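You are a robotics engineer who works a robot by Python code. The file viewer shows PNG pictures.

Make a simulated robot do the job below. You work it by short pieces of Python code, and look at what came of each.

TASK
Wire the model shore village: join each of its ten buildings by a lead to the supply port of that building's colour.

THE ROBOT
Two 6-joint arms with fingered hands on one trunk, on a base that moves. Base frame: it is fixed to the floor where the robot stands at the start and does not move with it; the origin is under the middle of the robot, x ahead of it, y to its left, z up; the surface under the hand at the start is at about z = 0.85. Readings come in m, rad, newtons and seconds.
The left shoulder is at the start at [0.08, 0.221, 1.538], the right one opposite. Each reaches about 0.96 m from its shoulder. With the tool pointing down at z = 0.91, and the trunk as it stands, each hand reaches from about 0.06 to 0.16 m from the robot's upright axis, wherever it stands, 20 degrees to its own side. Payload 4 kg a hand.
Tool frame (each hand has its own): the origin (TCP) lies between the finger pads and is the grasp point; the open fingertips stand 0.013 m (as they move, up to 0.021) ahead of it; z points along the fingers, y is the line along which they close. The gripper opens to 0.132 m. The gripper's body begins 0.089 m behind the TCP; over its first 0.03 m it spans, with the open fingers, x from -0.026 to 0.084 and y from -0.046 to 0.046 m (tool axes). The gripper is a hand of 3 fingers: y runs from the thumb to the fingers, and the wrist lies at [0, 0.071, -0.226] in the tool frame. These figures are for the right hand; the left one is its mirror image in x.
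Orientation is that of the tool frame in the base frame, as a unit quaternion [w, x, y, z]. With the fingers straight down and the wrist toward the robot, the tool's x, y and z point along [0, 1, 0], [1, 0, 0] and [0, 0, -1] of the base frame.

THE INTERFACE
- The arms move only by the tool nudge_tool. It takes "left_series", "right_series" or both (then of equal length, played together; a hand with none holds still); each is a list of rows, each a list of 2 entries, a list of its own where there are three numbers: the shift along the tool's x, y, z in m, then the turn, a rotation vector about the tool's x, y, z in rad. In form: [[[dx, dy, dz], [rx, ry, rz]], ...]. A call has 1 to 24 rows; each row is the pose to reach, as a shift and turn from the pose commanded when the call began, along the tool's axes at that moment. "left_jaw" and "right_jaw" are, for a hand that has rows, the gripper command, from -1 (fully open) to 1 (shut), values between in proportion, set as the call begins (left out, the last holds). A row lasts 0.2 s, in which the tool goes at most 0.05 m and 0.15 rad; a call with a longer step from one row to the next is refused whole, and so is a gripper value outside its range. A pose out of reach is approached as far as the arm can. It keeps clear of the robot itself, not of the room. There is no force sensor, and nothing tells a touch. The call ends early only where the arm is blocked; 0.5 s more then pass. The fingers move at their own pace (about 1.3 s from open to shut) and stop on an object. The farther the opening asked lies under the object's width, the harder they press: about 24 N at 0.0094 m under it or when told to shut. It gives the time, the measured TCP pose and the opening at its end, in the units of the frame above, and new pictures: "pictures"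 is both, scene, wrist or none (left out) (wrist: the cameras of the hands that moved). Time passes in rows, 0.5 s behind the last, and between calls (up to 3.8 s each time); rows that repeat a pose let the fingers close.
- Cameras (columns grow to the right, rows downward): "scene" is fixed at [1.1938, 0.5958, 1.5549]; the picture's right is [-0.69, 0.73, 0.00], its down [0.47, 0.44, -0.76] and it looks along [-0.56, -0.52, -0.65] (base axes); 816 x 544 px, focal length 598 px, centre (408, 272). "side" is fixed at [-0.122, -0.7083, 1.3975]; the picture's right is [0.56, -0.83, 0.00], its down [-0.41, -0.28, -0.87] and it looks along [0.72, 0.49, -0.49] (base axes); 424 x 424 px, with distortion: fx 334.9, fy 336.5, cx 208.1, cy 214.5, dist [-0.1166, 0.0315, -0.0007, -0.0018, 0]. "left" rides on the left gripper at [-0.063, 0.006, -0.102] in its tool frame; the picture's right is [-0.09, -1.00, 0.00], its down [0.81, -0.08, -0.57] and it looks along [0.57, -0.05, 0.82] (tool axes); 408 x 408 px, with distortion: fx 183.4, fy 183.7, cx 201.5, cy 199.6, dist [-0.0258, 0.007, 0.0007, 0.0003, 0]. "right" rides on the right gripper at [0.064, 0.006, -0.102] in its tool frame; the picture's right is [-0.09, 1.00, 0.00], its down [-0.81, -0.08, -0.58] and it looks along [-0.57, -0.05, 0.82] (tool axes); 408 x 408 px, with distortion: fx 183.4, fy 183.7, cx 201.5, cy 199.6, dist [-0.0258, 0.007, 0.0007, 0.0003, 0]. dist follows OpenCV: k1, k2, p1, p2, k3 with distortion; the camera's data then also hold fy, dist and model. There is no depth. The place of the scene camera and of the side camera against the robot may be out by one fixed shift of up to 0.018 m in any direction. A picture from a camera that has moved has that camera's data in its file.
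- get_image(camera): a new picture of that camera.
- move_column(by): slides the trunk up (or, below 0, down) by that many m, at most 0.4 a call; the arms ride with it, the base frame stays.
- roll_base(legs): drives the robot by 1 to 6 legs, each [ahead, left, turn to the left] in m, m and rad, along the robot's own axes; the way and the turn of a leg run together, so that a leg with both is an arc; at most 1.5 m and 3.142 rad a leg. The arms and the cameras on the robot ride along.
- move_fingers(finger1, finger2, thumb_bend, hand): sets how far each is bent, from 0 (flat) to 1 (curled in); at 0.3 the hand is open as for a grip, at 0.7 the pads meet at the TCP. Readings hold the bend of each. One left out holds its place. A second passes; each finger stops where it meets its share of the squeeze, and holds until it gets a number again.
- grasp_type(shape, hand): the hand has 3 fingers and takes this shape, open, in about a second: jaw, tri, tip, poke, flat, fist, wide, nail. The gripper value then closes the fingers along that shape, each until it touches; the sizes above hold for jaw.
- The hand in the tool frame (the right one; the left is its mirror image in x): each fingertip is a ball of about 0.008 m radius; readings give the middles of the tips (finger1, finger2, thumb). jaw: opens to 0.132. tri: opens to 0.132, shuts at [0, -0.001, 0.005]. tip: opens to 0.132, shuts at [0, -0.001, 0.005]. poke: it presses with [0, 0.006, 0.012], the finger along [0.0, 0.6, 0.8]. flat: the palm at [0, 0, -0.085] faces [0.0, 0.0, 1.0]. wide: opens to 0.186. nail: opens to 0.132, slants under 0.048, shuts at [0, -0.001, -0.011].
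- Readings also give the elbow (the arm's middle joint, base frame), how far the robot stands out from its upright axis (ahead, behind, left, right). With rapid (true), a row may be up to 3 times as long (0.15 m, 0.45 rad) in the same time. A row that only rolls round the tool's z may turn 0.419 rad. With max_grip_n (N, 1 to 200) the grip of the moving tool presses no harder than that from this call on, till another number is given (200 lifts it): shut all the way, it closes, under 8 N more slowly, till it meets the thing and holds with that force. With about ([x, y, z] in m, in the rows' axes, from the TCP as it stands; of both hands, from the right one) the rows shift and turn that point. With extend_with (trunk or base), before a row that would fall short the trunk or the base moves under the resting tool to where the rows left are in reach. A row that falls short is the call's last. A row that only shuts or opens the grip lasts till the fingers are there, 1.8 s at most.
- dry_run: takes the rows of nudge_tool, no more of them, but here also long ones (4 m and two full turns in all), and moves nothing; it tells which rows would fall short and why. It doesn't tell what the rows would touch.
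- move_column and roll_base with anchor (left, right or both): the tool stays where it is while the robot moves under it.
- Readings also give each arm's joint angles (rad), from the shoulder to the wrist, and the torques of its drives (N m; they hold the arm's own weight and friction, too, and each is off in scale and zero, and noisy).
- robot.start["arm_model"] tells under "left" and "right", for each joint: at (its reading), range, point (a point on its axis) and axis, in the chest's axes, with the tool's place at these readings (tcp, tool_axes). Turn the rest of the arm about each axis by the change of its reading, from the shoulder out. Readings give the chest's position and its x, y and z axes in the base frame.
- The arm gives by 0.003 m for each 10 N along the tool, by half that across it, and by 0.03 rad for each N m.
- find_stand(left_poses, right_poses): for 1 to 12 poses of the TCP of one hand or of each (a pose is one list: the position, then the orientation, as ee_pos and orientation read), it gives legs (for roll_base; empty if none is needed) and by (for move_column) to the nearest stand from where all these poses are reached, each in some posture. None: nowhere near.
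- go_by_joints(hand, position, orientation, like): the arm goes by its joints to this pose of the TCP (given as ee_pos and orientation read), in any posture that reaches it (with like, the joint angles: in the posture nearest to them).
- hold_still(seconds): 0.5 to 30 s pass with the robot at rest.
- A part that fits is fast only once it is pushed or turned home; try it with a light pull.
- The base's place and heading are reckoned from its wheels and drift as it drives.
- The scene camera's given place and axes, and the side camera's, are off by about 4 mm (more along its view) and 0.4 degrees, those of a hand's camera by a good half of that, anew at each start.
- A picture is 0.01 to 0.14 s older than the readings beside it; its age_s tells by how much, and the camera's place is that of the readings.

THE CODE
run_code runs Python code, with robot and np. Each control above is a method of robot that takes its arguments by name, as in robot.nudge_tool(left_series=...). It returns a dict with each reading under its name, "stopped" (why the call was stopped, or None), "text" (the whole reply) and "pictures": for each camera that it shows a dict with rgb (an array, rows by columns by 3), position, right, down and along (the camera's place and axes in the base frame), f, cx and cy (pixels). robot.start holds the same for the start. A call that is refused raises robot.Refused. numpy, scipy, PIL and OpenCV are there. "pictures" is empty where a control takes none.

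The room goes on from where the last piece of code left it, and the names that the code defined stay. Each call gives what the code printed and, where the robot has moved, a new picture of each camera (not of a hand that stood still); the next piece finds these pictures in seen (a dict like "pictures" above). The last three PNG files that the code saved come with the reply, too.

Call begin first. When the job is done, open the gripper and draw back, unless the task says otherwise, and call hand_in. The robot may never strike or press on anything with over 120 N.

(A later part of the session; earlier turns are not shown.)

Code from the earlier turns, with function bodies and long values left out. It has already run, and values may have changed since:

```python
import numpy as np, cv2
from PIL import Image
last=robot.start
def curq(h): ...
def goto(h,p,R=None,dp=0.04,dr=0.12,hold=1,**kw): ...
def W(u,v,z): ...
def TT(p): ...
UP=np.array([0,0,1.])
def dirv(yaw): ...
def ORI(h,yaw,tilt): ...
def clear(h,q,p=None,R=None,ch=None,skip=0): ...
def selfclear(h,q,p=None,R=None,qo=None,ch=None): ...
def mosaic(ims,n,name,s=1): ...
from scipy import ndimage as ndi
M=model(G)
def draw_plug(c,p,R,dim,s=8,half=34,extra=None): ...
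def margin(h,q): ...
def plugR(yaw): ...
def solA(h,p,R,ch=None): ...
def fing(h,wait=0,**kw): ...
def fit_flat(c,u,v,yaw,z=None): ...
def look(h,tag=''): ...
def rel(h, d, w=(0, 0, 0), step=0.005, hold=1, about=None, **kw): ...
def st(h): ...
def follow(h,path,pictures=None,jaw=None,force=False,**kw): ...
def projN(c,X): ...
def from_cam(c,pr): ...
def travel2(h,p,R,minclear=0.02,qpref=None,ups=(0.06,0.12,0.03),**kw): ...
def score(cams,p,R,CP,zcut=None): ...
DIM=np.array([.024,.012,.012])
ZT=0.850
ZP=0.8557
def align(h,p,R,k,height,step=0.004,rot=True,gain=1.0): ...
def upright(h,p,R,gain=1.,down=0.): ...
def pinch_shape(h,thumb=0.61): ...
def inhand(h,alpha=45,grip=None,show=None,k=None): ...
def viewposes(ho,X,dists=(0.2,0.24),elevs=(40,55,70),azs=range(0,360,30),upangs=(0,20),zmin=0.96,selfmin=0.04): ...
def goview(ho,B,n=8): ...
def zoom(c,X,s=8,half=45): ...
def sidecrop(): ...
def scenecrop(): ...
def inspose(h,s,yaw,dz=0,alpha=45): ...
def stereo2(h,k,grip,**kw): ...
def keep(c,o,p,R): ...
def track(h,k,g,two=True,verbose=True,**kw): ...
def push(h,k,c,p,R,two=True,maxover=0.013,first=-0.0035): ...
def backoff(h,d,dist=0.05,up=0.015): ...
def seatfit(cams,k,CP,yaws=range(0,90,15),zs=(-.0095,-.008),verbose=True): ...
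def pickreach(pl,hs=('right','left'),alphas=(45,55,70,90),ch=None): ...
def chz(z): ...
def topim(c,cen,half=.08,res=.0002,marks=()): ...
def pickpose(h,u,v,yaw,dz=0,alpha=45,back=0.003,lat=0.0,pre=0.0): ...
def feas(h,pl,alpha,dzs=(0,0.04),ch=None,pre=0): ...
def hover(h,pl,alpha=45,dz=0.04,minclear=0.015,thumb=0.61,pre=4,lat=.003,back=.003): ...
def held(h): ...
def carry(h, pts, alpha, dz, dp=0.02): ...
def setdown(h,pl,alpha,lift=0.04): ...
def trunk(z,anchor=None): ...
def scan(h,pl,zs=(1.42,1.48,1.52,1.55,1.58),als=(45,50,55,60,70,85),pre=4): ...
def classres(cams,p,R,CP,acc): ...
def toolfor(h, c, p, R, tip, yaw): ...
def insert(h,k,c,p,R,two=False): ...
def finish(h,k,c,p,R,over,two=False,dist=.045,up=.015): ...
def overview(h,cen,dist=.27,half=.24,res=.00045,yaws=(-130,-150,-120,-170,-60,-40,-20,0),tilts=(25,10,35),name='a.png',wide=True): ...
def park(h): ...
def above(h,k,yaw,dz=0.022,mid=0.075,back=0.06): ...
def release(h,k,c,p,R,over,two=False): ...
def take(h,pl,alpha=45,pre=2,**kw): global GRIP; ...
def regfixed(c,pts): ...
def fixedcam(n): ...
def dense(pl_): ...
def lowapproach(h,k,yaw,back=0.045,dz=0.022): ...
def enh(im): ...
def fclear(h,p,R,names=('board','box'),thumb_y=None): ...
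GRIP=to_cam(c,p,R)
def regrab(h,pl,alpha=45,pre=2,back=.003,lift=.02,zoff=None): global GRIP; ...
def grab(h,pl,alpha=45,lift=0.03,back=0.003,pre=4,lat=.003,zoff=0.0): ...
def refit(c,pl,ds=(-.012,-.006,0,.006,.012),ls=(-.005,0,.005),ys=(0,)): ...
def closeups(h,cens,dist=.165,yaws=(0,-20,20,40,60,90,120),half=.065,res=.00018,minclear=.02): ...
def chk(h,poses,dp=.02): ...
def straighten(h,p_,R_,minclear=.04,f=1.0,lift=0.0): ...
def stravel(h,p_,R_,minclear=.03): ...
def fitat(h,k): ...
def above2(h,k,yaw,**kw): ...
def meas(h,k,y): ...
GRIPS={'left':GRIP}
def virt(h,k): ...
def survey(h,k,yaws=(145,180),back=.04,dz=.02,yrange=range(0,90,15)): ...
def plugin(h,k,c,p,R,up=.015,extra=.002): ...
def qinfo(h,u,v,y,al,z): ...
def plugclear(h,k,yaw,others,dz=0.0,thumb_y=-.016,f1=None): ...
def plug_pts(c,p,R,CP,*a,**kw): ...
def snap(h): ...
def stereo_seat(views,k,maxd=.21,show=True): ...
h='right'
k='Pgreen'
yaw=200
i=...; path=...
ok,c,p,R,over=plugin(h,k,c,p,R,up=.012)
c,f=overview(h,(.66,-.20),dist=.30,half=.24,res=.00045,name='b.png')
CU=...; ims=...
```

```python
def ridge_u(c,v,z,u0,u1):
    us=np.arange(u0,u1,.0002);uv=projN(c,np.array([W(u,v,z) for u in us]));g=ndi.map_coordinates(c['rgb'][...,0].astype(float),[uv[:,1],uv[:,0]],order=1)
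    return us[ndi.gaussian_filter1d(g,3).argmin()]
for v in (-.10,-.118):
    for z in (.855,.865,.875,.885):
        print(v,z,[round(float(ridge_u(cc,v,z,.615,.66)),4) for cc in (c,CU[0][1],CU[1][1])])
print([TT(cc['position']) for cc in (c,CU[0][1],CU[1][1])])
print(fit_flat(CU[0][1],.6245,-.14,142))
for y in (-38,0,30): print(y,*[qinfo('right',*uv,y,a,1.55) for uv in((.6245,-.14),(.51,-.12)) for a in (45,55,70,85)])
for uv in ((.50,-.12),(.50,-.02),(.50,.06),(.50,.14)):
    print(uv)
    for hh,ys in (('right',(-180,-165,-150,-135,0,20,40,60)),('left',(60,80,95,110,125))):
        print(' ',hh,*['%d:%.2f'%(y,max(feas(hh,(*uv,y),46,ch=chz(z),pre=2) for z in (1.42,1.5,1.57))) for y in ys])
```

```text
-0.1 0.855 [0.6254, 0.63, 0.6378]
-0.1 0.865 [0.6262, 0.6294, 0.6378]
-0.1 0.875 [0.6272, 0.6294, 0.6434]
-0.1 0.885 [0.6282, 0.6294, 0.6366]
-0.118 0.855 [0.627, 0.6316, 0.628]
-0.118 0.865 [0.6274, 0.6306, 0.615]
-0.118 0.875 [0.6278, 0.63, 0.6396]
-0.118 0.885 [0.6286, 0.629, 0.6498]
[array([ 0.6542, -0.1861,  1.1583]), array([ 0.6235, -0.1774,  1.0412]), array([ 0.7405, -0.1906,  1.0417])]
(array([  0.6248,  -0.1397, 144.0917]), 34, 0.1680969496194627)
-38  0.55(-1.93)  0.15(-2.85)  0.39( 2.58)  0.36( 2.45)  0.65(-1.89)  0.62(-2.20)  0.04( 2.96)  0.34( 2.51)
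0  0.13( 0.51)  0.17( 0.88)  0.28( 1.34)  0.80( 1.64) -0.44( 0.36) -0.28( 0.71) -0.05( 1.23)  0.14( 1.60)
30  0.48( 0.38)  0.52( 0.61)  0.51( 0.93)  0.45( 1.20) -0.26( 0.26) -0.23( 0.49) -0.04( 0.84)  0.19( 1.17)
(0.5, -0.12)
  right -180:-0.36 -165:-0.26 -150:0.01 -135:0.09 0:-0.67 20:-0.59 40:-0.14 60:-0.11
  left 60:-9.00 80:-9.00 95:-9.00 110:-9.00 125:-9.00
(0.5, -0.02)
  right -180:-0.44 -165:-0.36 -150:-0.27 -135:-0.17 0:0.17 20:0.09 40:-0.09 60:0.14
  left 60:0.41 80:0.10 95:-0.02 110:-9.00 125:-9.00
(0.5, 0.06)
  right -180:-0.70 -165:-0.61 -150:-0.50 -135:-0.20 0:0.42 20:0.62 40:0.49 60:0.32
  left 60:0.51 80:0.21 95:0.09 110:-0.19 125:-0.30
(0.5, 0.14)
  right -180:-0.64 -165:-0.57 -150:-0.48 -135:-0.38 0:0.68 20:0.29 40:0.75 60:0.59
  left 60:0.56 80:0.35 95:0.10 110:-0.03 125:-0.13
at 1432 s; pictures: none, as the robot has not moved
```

```python
pl=np.array([.6248,-.1397,-36]);al=45
rel(h,UP*.06,step=.03);pinch_shape(h,.625)
for b_,dz_ in((.025,.04),(.025,.006),(.003,.001)):
    p_,R_=pickpose(h,*pl,dz=dz_,alpha=al,back=b_,lat=.0025);q=solA(h,p_,R_);print(fclear(h,p_,R_),clear(h,q,p_,R_,skip=3),margin(h,q),q)
p_,R_=pickpose(h,*pl,dz=.12,alpha=al,back=.03,lat=.0025);travel2(h,p_,R_,minclear=.05,qpref=solA(h,p_,R_))
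goto(h,*pickpose(h,*pl,dz=.02,alpha=al,back=.027,lat=.0025),dp=.015)
c=look(h);pl2,n,e=fit_flat(c,*pl);print(pl2,n,e);Image.fromarray(draw_plug(c,W(pl2[0],pl2[1],ZP),plugR(pl2[2]),DIM,5,70)).save('c.png')
```

```text
{'board': (0.1789, 6), 'box': (0.0538, 3)} (0.0469, 'table', 4) 0.7053054848895525 [-0.33   -0.3829  0.      1.5719 -1.5917 -0.3365 -2.1654]
{'board': (0.1781, 6), 'box': (0.0412, 8)} (0.0129, 'table', 4) 0.6482061904359784 [-0.3301 -0.3345  0.      1.4239 -1.8668 -0.3525 -1.8733]
{'board': (0.1603, 6), 'box': (0.051, 8)} (0.0079, 'table', 4) 0.5424820570147109 [-0.2444 -0.295   0.      1.3779 -2.0081 -0.2839 -1.7666]
[  0.6253  -0.1404 -35.8674] 38 0.1394752389295999
at 1443 s; pictures: scene, right, side, c.png
```

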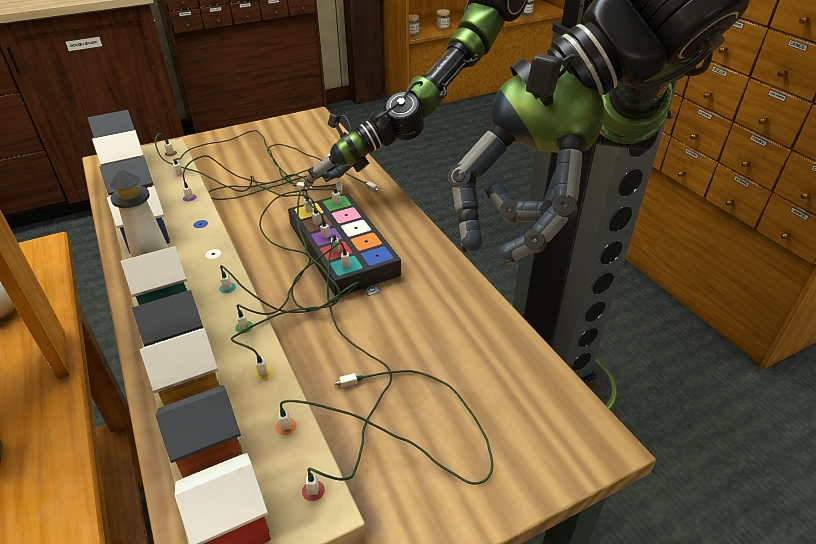

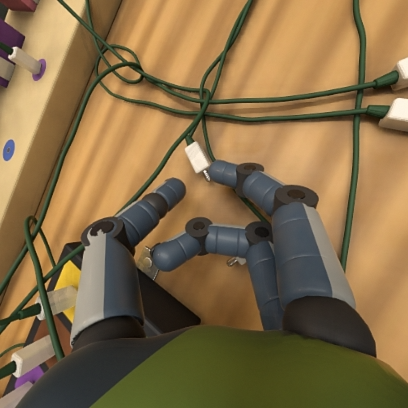

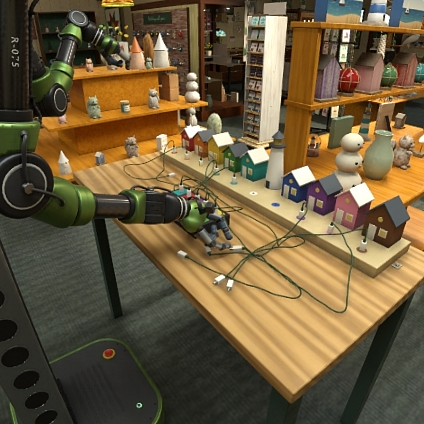

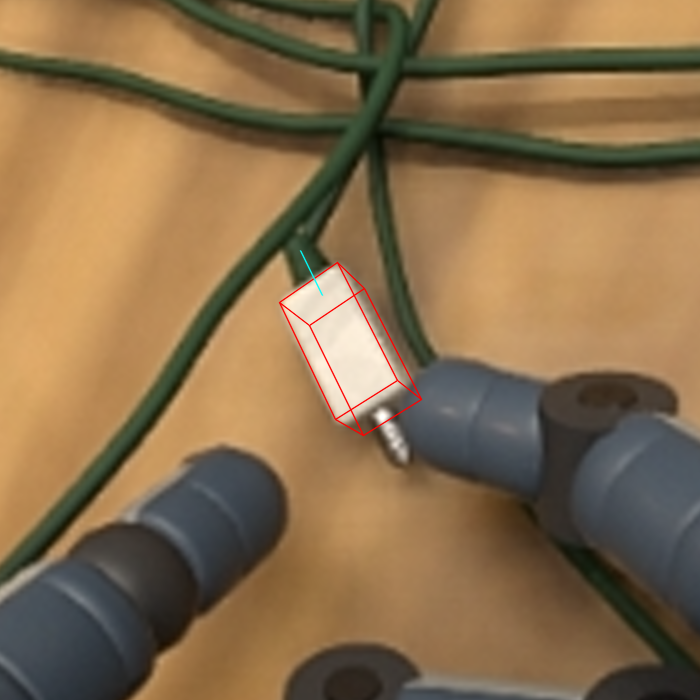

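```python
pl=pl2
goto(h,*pickpose(h,*pl,dz=.006,alpha=al,back=.025,lat=.003),dp=.008)
goto(h,*pickpose(h,*pl,dz=.0055,alpha=al,back=.004,lat=.003),dp=.006)
grab(h,pl,alpha=al,lift=.006,back=.003,pre=0,lat=.0025,zoff=.001);print(held(h))
rel(h,-dirv(-36)*.035+UP*.012,step=.008)
c=look(h);Image.fromarray(cv2.resize(c['rgb'][20:300,70:350],None,fx=3,fy=3,interpolation=cv2.INTER_CUBIC)).save('a.png')
```

```text
last move [ 1.6  1.9 -4.4] cam-tcp [-0.6  0.9  0.3]
grip [0.0109, 0.0129, 0.0055] [0.0, -0.0089, 0.0044] 0.0091
True
at 1453 s; pictures: scene, right, side, a.png
```

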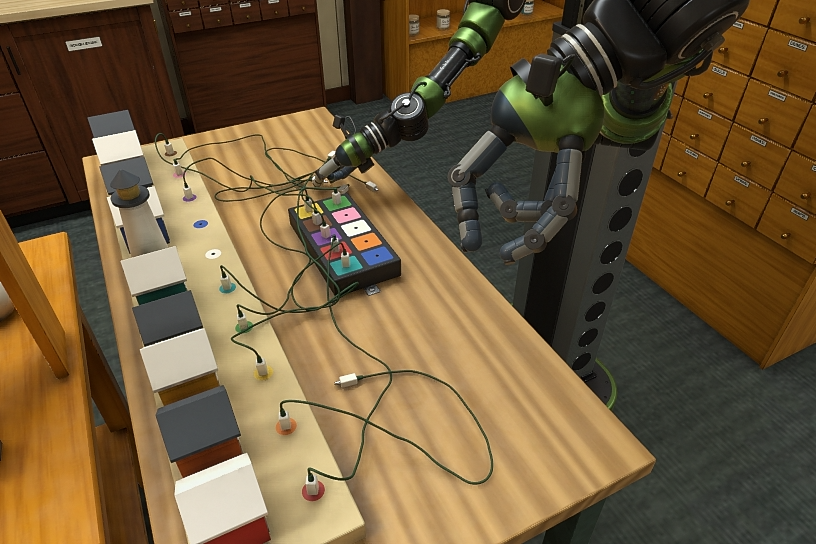

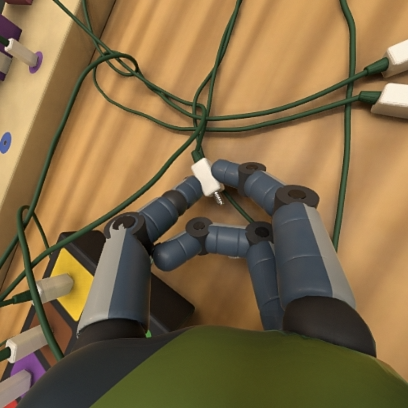

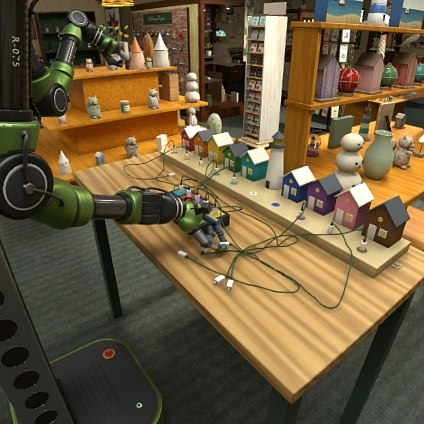

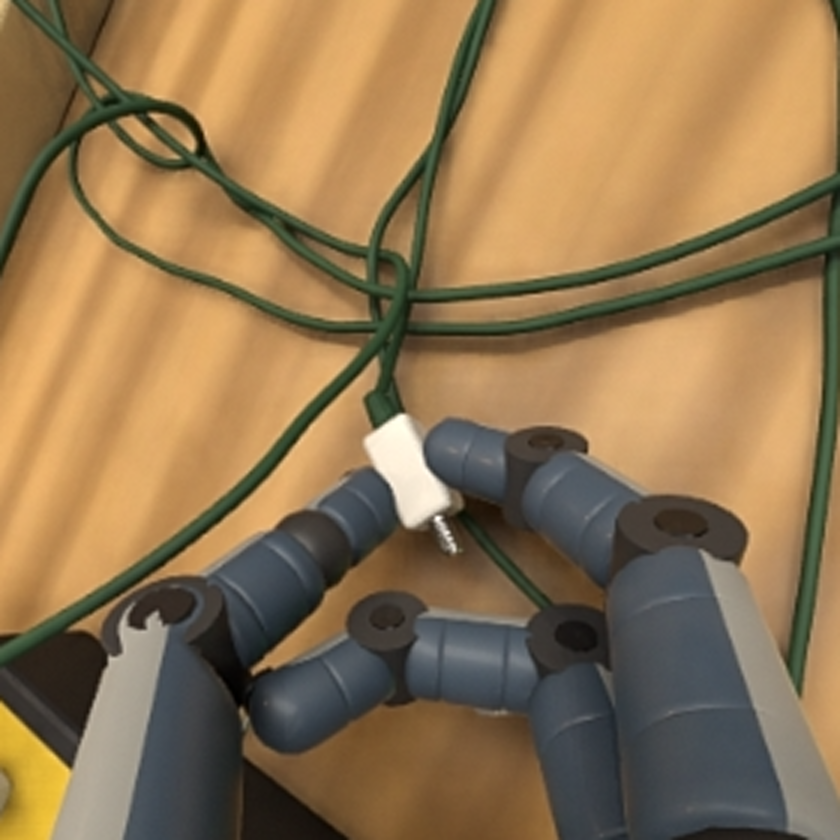

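```python
way=[(.54,-.09,-48,.05),(.505,-.01,-75,.055),(.497,.065,-97,.03)]
path,i=chk(h,[pickpose(h,*w[:3],dz=w[3],alpha=al,back=0) for w in way],dp=.012);print(i,min(fclear(h,*a)['box'][0] for a in path))
print(fclear(h,*pickpose(h,.497,.065,-97,alpha=al,back=0),thumb_y=-.022),feas('left',(.497,.065,83),46,ch=chz(1.5),pre=2),feas('left',(.497,.065,83),46,ch=chz(1.56),pre=2))
assert i['margin']>.03 and i['self']>.012 and i['jump']<.5
follow(h,path+[path[-1]],force=True);print(held(h),last[h+'_joint torques'])
```

```text
{'margin': 0.186, 'jump': 0.128, 'err': 0.0, 'q': array([-0.9998,  0.3631,  0.    ,  0.7108, -0.9948, -1.8214, -1.6522]), 'clear': (0.022, 'table', 0), 'self': 0.139} 0.0289
{'board': (0.2532, 8), 'box': (0.0094, 8)} 0.1751743414003697 -9
True [1.81, 15.09, 2.84, 3.91, -0.96, -0.16, -0.1]
at 1458 s; pictures: scene, right, side
```

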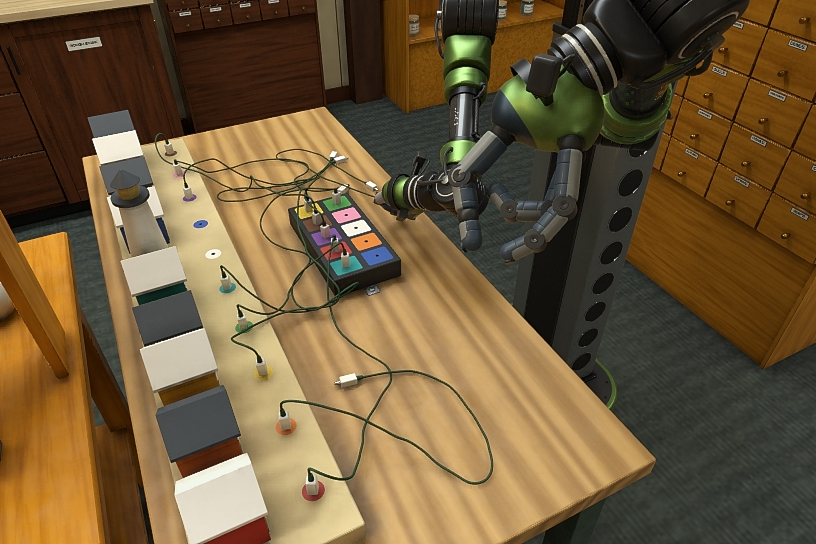

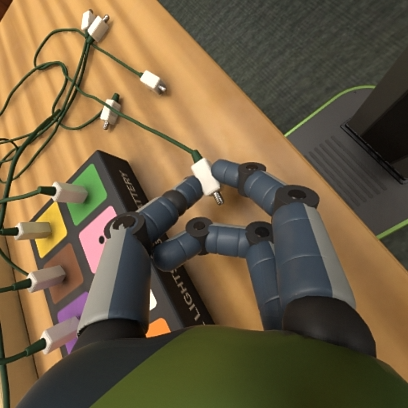

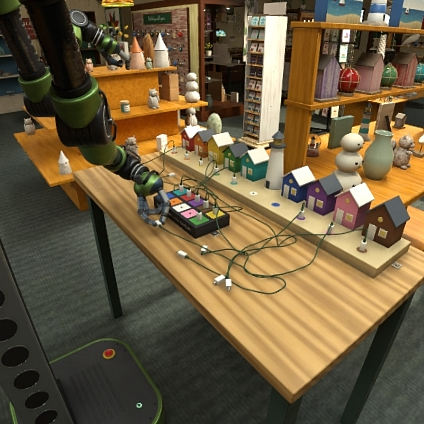

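```python
trunk(1.51,h)
p,R=pickpose(h,.493,.068,-101,dz=0.0015,alpha=al,back=0);print(fclear(h,p,R,thumb_y=-.02));goto(h,p,R,dp=.006)
fing(h,finger1=0.645,thumb_bend=0.645);rel(h,UP*.05,step=.01)
path,i=chk(h,[pickpose(h,.56,-.04,-75,dz=.15,alpha=50,back=0)]);print(i);follow(h,path+[path[-1]],force=True);trunk(1.56)
c,f=overview(h,(.60,-.11),dist=.30,half=.24,res=.00045,name='b.png')
```

```text
{'board': (0.2568, 8), 'box': (0.0131, 8)}
{'margin': 0.034, 'jump': 0.106, 'err': 0.0, 'q': array([-0.7842, -0.1227,  0.    ,  1.8783, -1.1359, -1.56  , -2.4708]), 'clear': (0.0424, 'box', 2), 'self': 0.108}
[[   0.5138   -0.2391 -124.8422]
 [   0.5084   -0.2131 -175.803 ]
 [   0.4894   -0.0728  106.753 ]]
at 1470 s; pictures: scene, right, side, b.png
```

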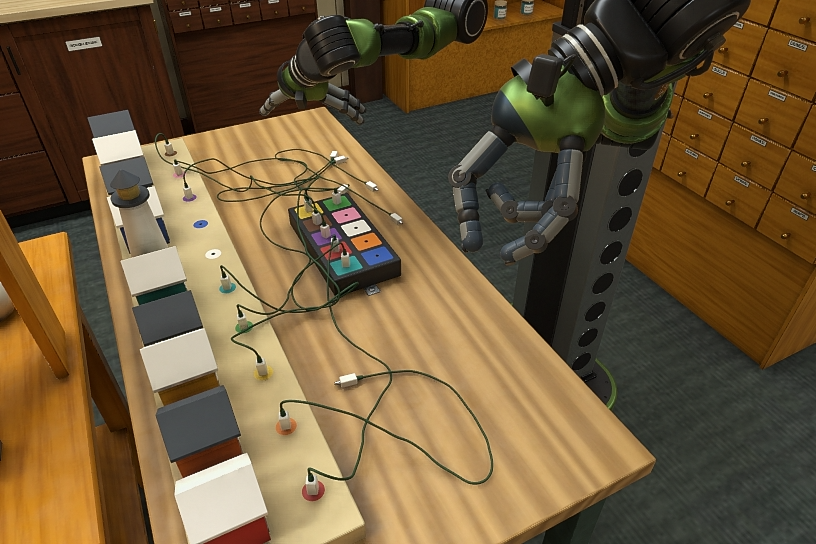

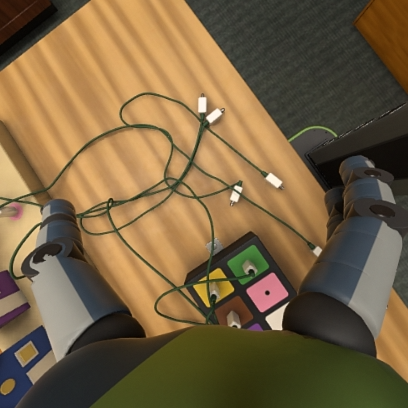

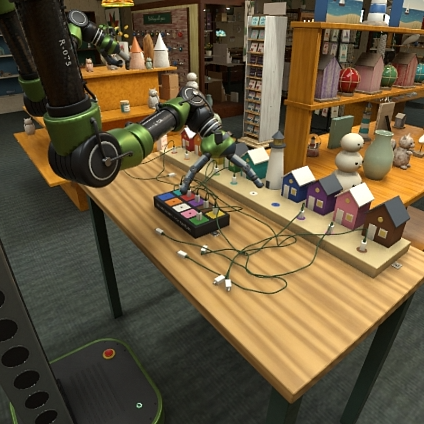

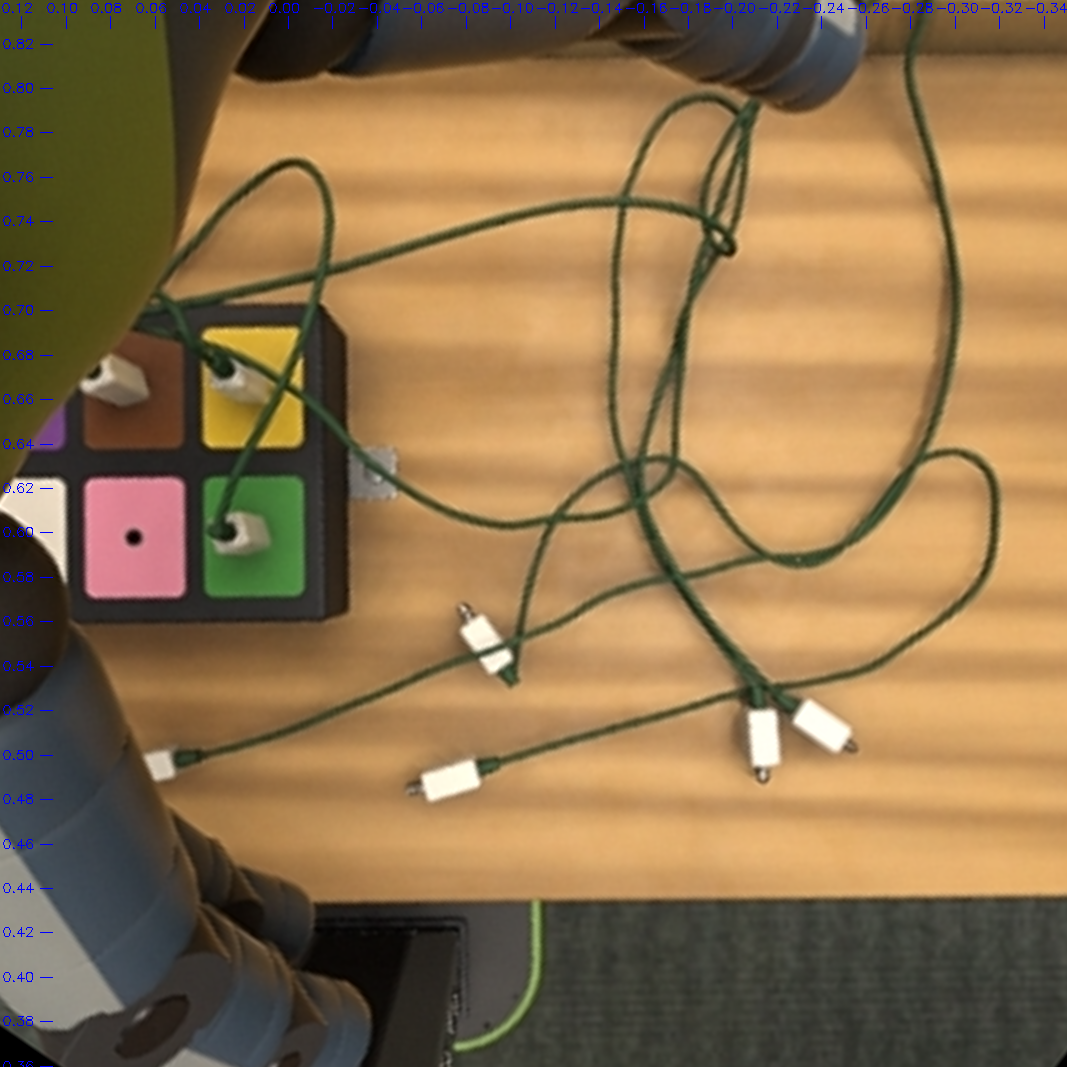

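```python
pl=(.5138,-.2391,-124.8);scan(h,pl,zs=(1.55,1.58),als=(45,60,70,80,88),pre=0)
for t in [(.508,-.278,-115),(.505,-.29,-100)]: print(t);scan(h,t,zs=(1.52,1.55,1.58),als=(45,50,70,80,88),pre=2)
print('A');scan(h,(.5084,-.213,-176),zs=(1.52,1.55,1.58),als=(45,50,70,80,88),pre=2)
al=78;pinch_shape(h,.63)
p_,R_=pickpose(h,*pl,dz=.10,alpha=al);travel2(h,p_,R_,minclear=.05,qpref=solA(h,p_,R_))
pl,n,e,im=hover(h,pl,alpha=al,thumb=.63,pre=0,lat=.002,back=-.006);Image.fromarray(im).save('c.png');print(curq(h))
```

```text
1.55 [0.37, 0.5, 0.37, 0.33, 0.25]
1.58 [0.41, 0.55, 0.37, 0.33, 0.26]
(0.508, -0.278, -115)
1.52 [0.39, 0.38, 0.31, 0.2, 0.11]
1.55 [0.37, 0.38, 0.31, 0.21, 0.12]
1.58 [0.63, 0.37, 0.32, 0.23, 0.14]
(0.505, -0.29, -100)
1.52 [0.43, 0.41, 0.2, 0.07, 0.0]
1.55 [0.41, 0.4, 0.21, 0.08, 0.02]
1.58 [0.39, 0.39, 0.22, 0.11, 0.04]
A
1.52 [-0.14, -0.13, -0.02, 0.08, 0.17]
1.55 [-9.0, -0.05, 0.05, 0.14, 0.24]
1.58 [-9.0, -9.0, 0.12, 0.21, 0.31]
near fit [   0.5145   -0.2378 -125.1994] 35 0.18
[ 0.093 -0.23   0.     1.637 -0.789 -1.213 -1.983]
at 1481 s; pictures: scene, right, side, c.png
```

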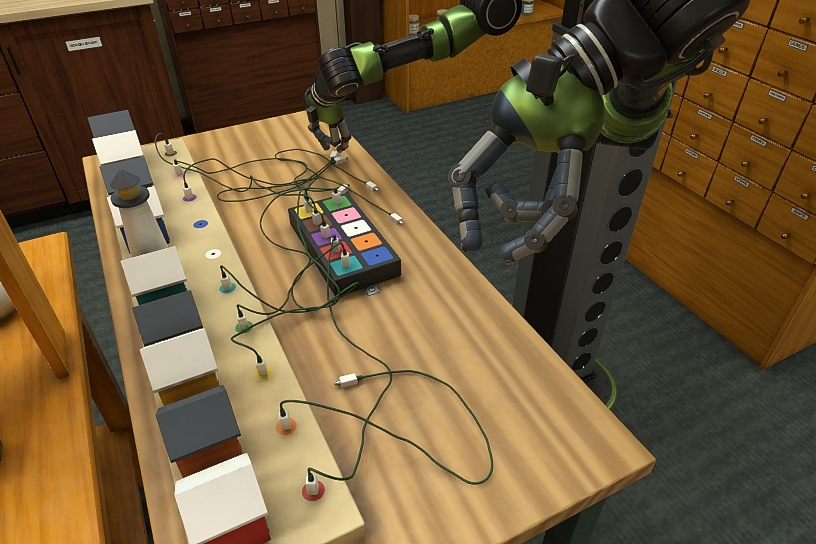

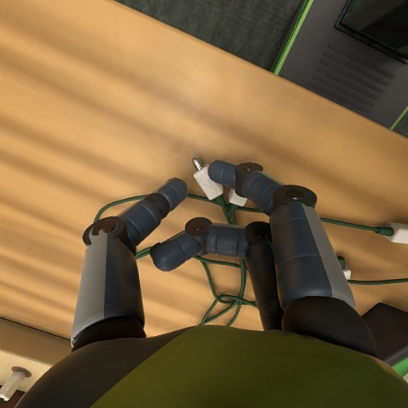

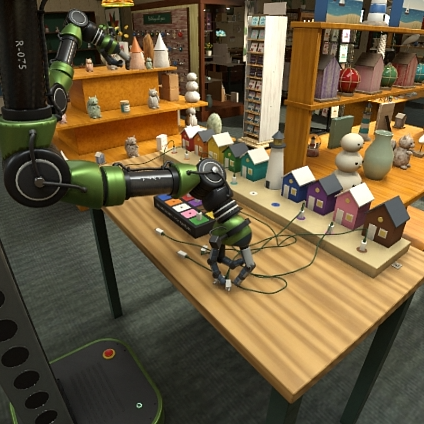

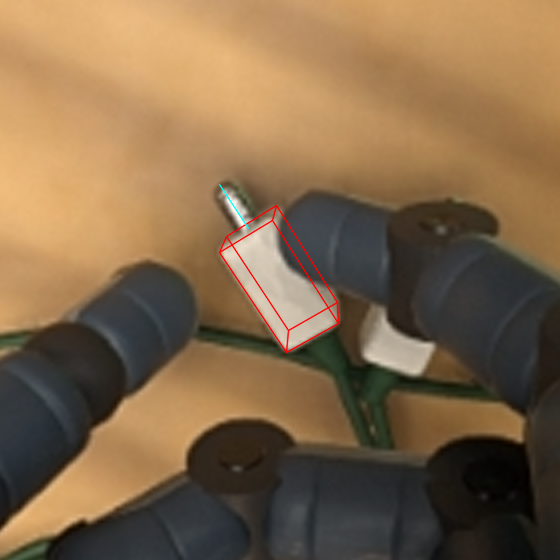

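```python
grab(h,pl,alpha=al,lift=.018,back=-.006,pre=0,lat=.002,zoff=.0005);assert held(h)
carry(h,[(.50,-.288,-118,.018)],al,.02)
p,R=pickpose(h,.50,-.288,-118,dz=0.0008,alpha=al,back=0);goto(h,p,R,dp=.006)
fing(h,finger1=0.65,thumb_bend=0.625);rel(h,UP*.04,step=.01)
pl=(.503,-.283,-120);pinch_shape(h,.61)
path,i=chk(h,[pickpose(h,*pl,dz=.05,alpha=46,lat=.008)]);print(i);assert i['margin']>.03;follow(h,path+[path[-1]],force=True)
c=look(h);pl,n,e=refit(c,pl,ys=(-15,0,15));print(pl,n,e)
take(h,pl,alpha=45)
```

```text
last move [ 0.9 -2.7 -4.6] cam-tcp [-0.3 -0.3 -0.6]
grip [0.0121, 0.0063, 0.0025] [-0.0001, -0.015, 0.0058] 0.0098
{'margin': np.float64(0.268), 'jump': 0.108, 'err': 0.0, 'q': array([-0.0942, -0.0956,  0.    ,  1.3768, -1.2145, -1.483 , -2.0323]), 'clear': (0.041, 'table', 0), 'self': 0.352}
[   0.503    -0.2818 -127.4239] 38 0.3934608639657188
hover fit [   0.5032   -0.2814 -127.0917] 32 0.1
near fit [   0.5039   -0.2821 -127.2353] 38 0.09
last move [ 2.4 -0.1 -1.9] cam-tcp [-0.6  0.  -0.8]
grip [0.0118, 0.0108, 0.0038] [-0.0002, -0.0102, 0.005] 0.0091
inhand [-0.002  -0.0014 -0.0011 -0.0175 -0.0149 -0.0051] score 0.81 [92] tilt [-35.1409 -45.2429]
at 1506 s; pictures: scene, right, side, c.png
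```

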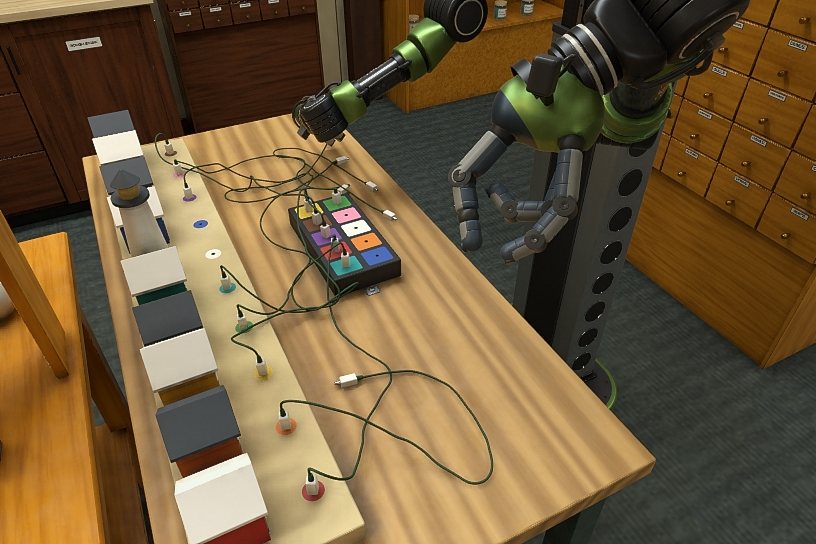

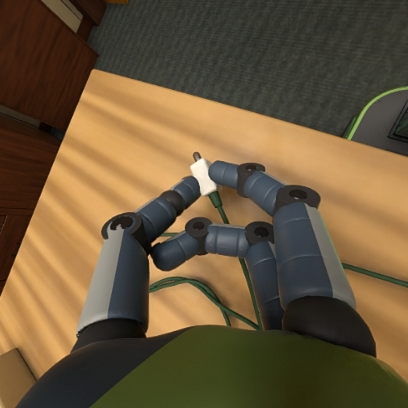

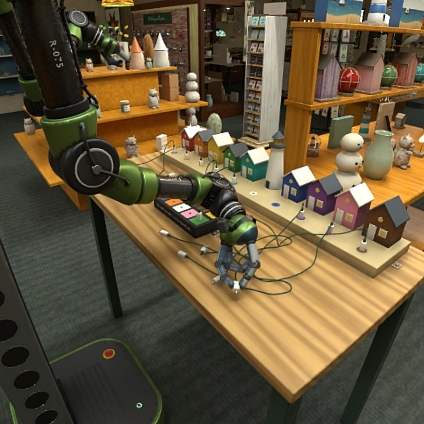

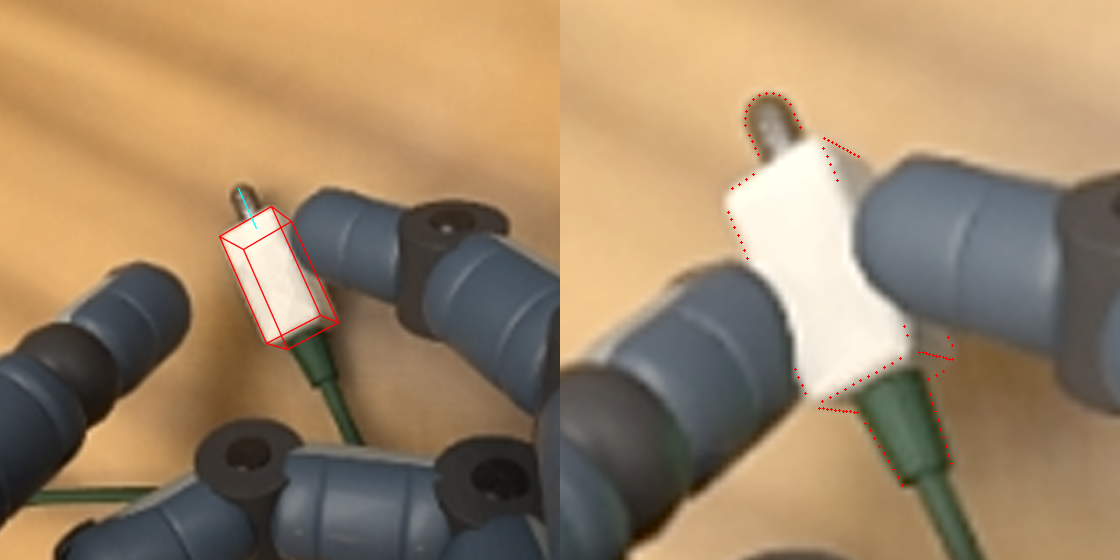

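```python
GRIPS[h]=GRIP
path,i=chk(h,[pickpose(h,.475,-.34,-120,dz=.04,alpha=45),pickpose(h,.47,-.42,-115,dz=.05,alpha=45)],dp=.012);print(i);assert i['margin']>.03
follow(h,path+[path[-1]],force=True);print(held(h),last[h+'_joint torques'])
def sidezoom(name='b.png',box=(140,320,130,380),f=5):
    s=robot.get_image(camera='side')['pictures']['side']['rgb'];Image.fromarray(cv2.resize(s[box[0]:box[1],box[2]:box[3]],None,fx=f,fy=f,interpolation=cv2.INTER_CUBIC)).save(name)
def scenezoom(name='a.png',box=(110,300,140,430),f=4.5):
    s=robot.get_image(camera='scene')['pictures']['scene']['rgb'];Image.fromarray(cv2.resize(s[box[0]:box[1],box[2]:box[3]],None,fx=f,fy=f,interpolation=cv2.INTER_CUBIC)).save(name)
scenezoom()
```

```text
{'margin': np.float64(0.298), 'jump': 0.047, 'err': 0.0, 'q': array([ 0.3629, -0.1588,  0.    ,  1.4265, -1.3425, -0.9865, -2.1806]), 'clear': (0.0318, 'table', 2), 'self': 0.351}
True [2.35, 6.43, 2.82, 5.87, -1.37, 0.12, -0.11]
at 1509 s; pictures: scene, right, side, a.png
```

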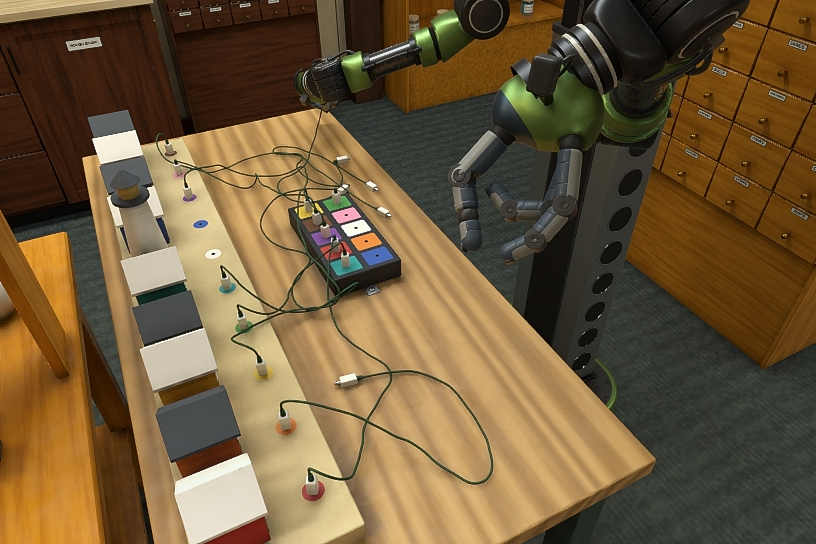

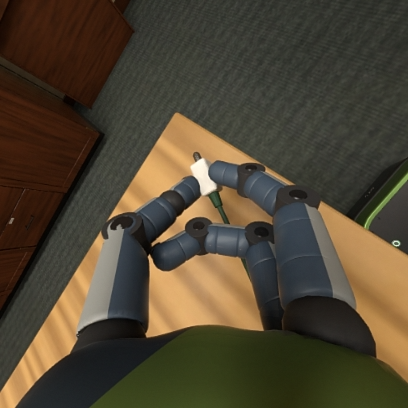

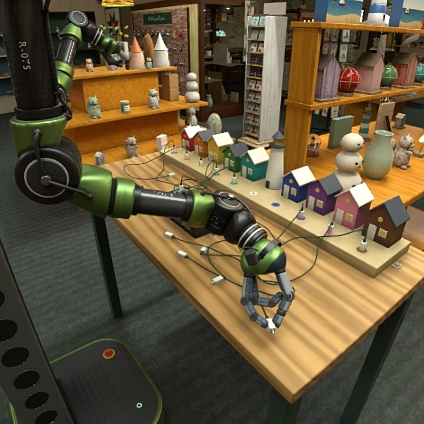

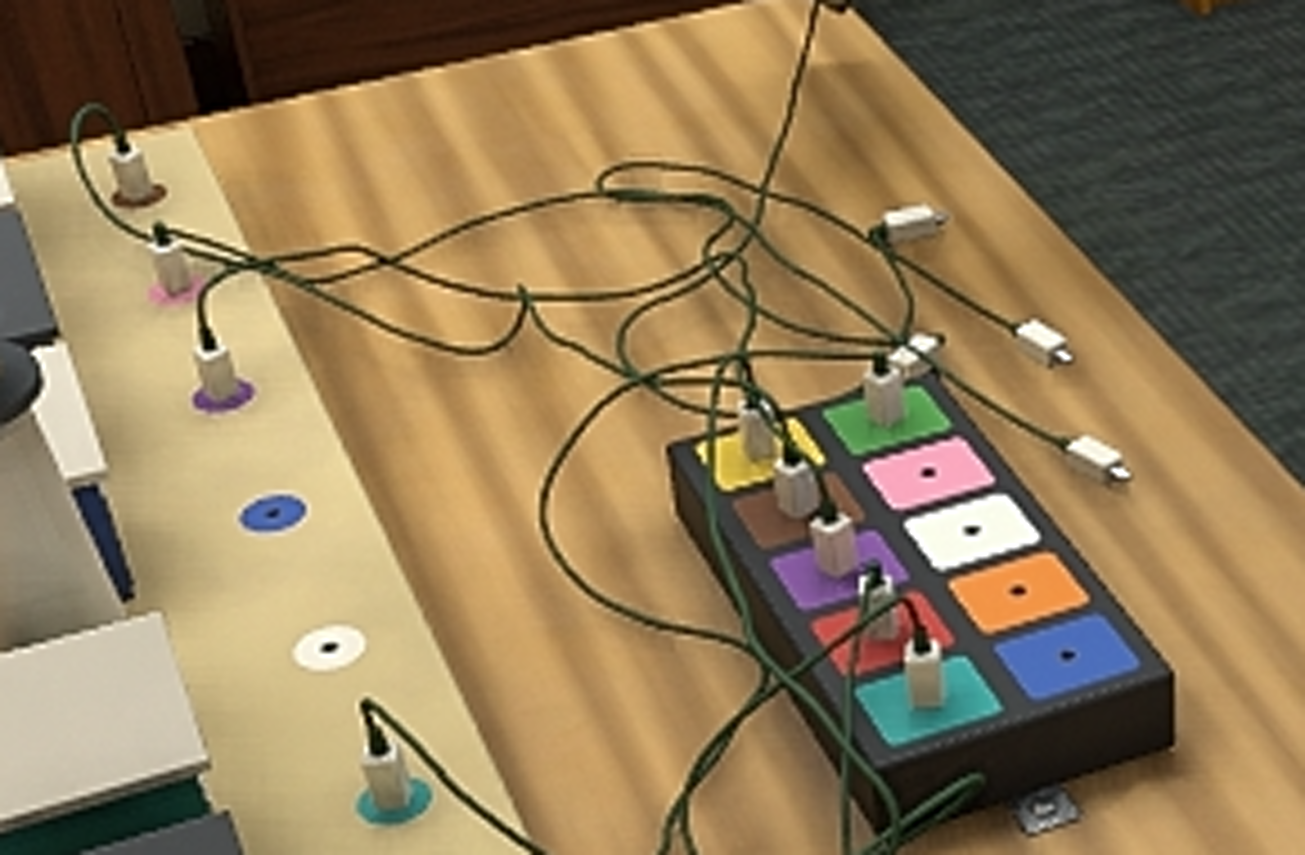

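```python
try:
    cL,f=overview('left',(.63,-.13),dist=.26,half=.19,res=.00035,yaws=(30,50,70,10,-20),tilts=(35,45,55),name='a.png')
    Image.fromarray(enh(topim(cL,(.63,-.14),.15,.00028))).save('b.png')
except Exception as e: print(e)
print(selfclear('left',curq('left')))
```

```text
[[  0.5024  -0.2125 177.4378]
 [  0.4883  -0.0729 106.5067]
 [  0.5071   0.0309 111.4092]]
0.009
at 1515 s; pictures: scene, left, side, a.png, b.png
```

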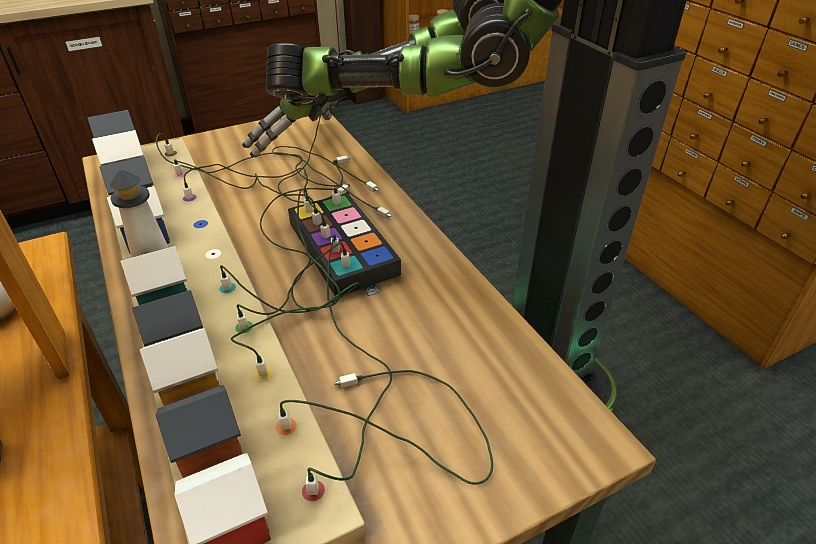

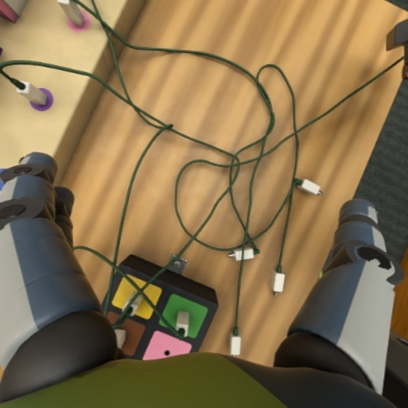

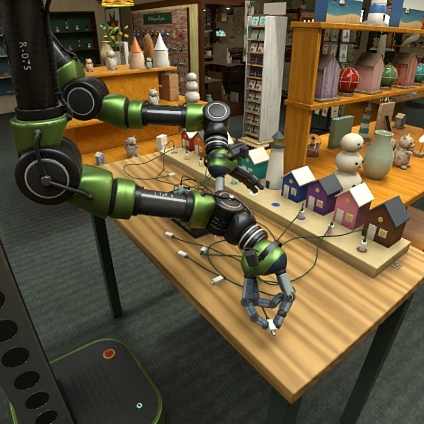

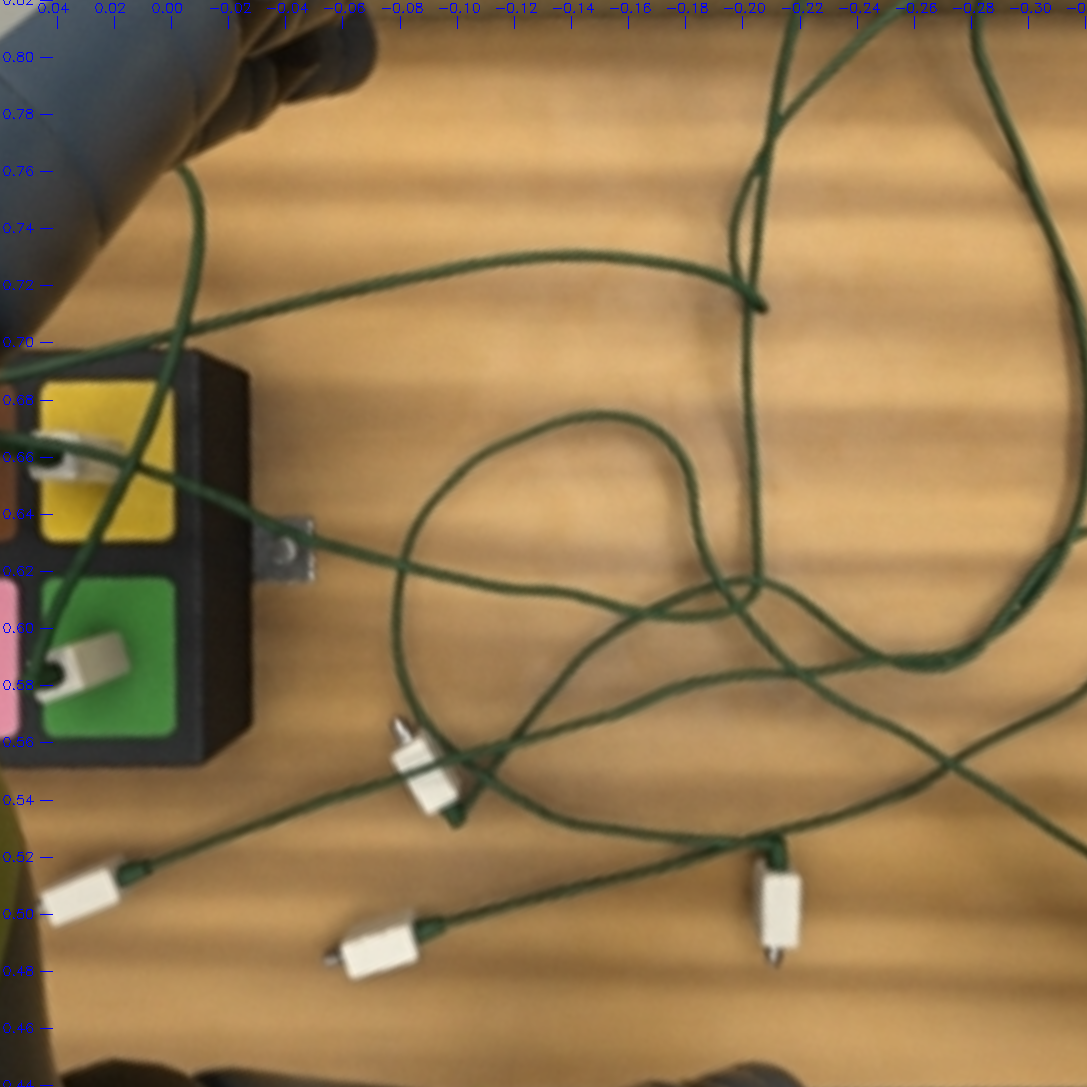

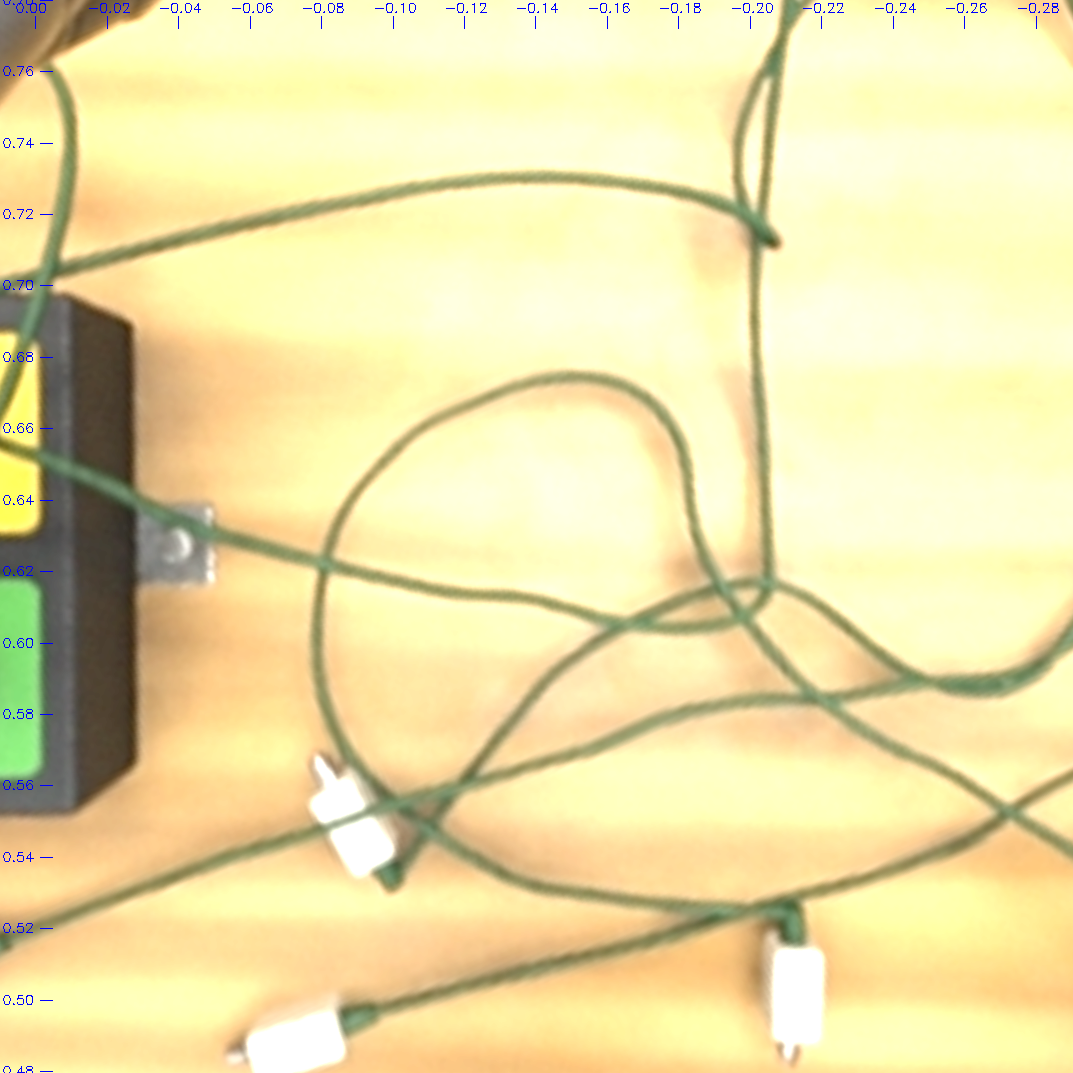

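```python
rel('left',W(0,.15,.05),step=.03)
p_=W(.66,.50,1.22);R_=ORI('left',25,42);travel2('left',p_,R_,qpref=solA('left',p_,R_))
path,i=chk(h,[pickpose(h,.54,-.33,-120,dz=.15,alpha=45)]);print(i);assert i['margin']>.03;follow(h,path+[path[-1]],force=True)
stravel(h,*inspose(h,W(.66,-.20,ZT),200,dz=.21));print(held(h),curq(h))
goto(h,*inspose(h,W(.77,-.02,ZT),200,dz=.17),dp=.02);print(held(h))
scenezoom()
```

```text
{'margin': np.float64(0.318), 'jump': 0.064, 'err': 0.0, 'q': array([ 0.0506, -0.0426,  0.    ,  1.609 , -1.2174, -1.4522, -2.3588]), 'clear': (0.0605, 'table', 2), 'self': 0.304}
True [ 0.281 -0.22   0.     2.14  -0.251 -1.274 -1.477]
True
at 1530 s; pictures: scene, right, left, side, a.png
```

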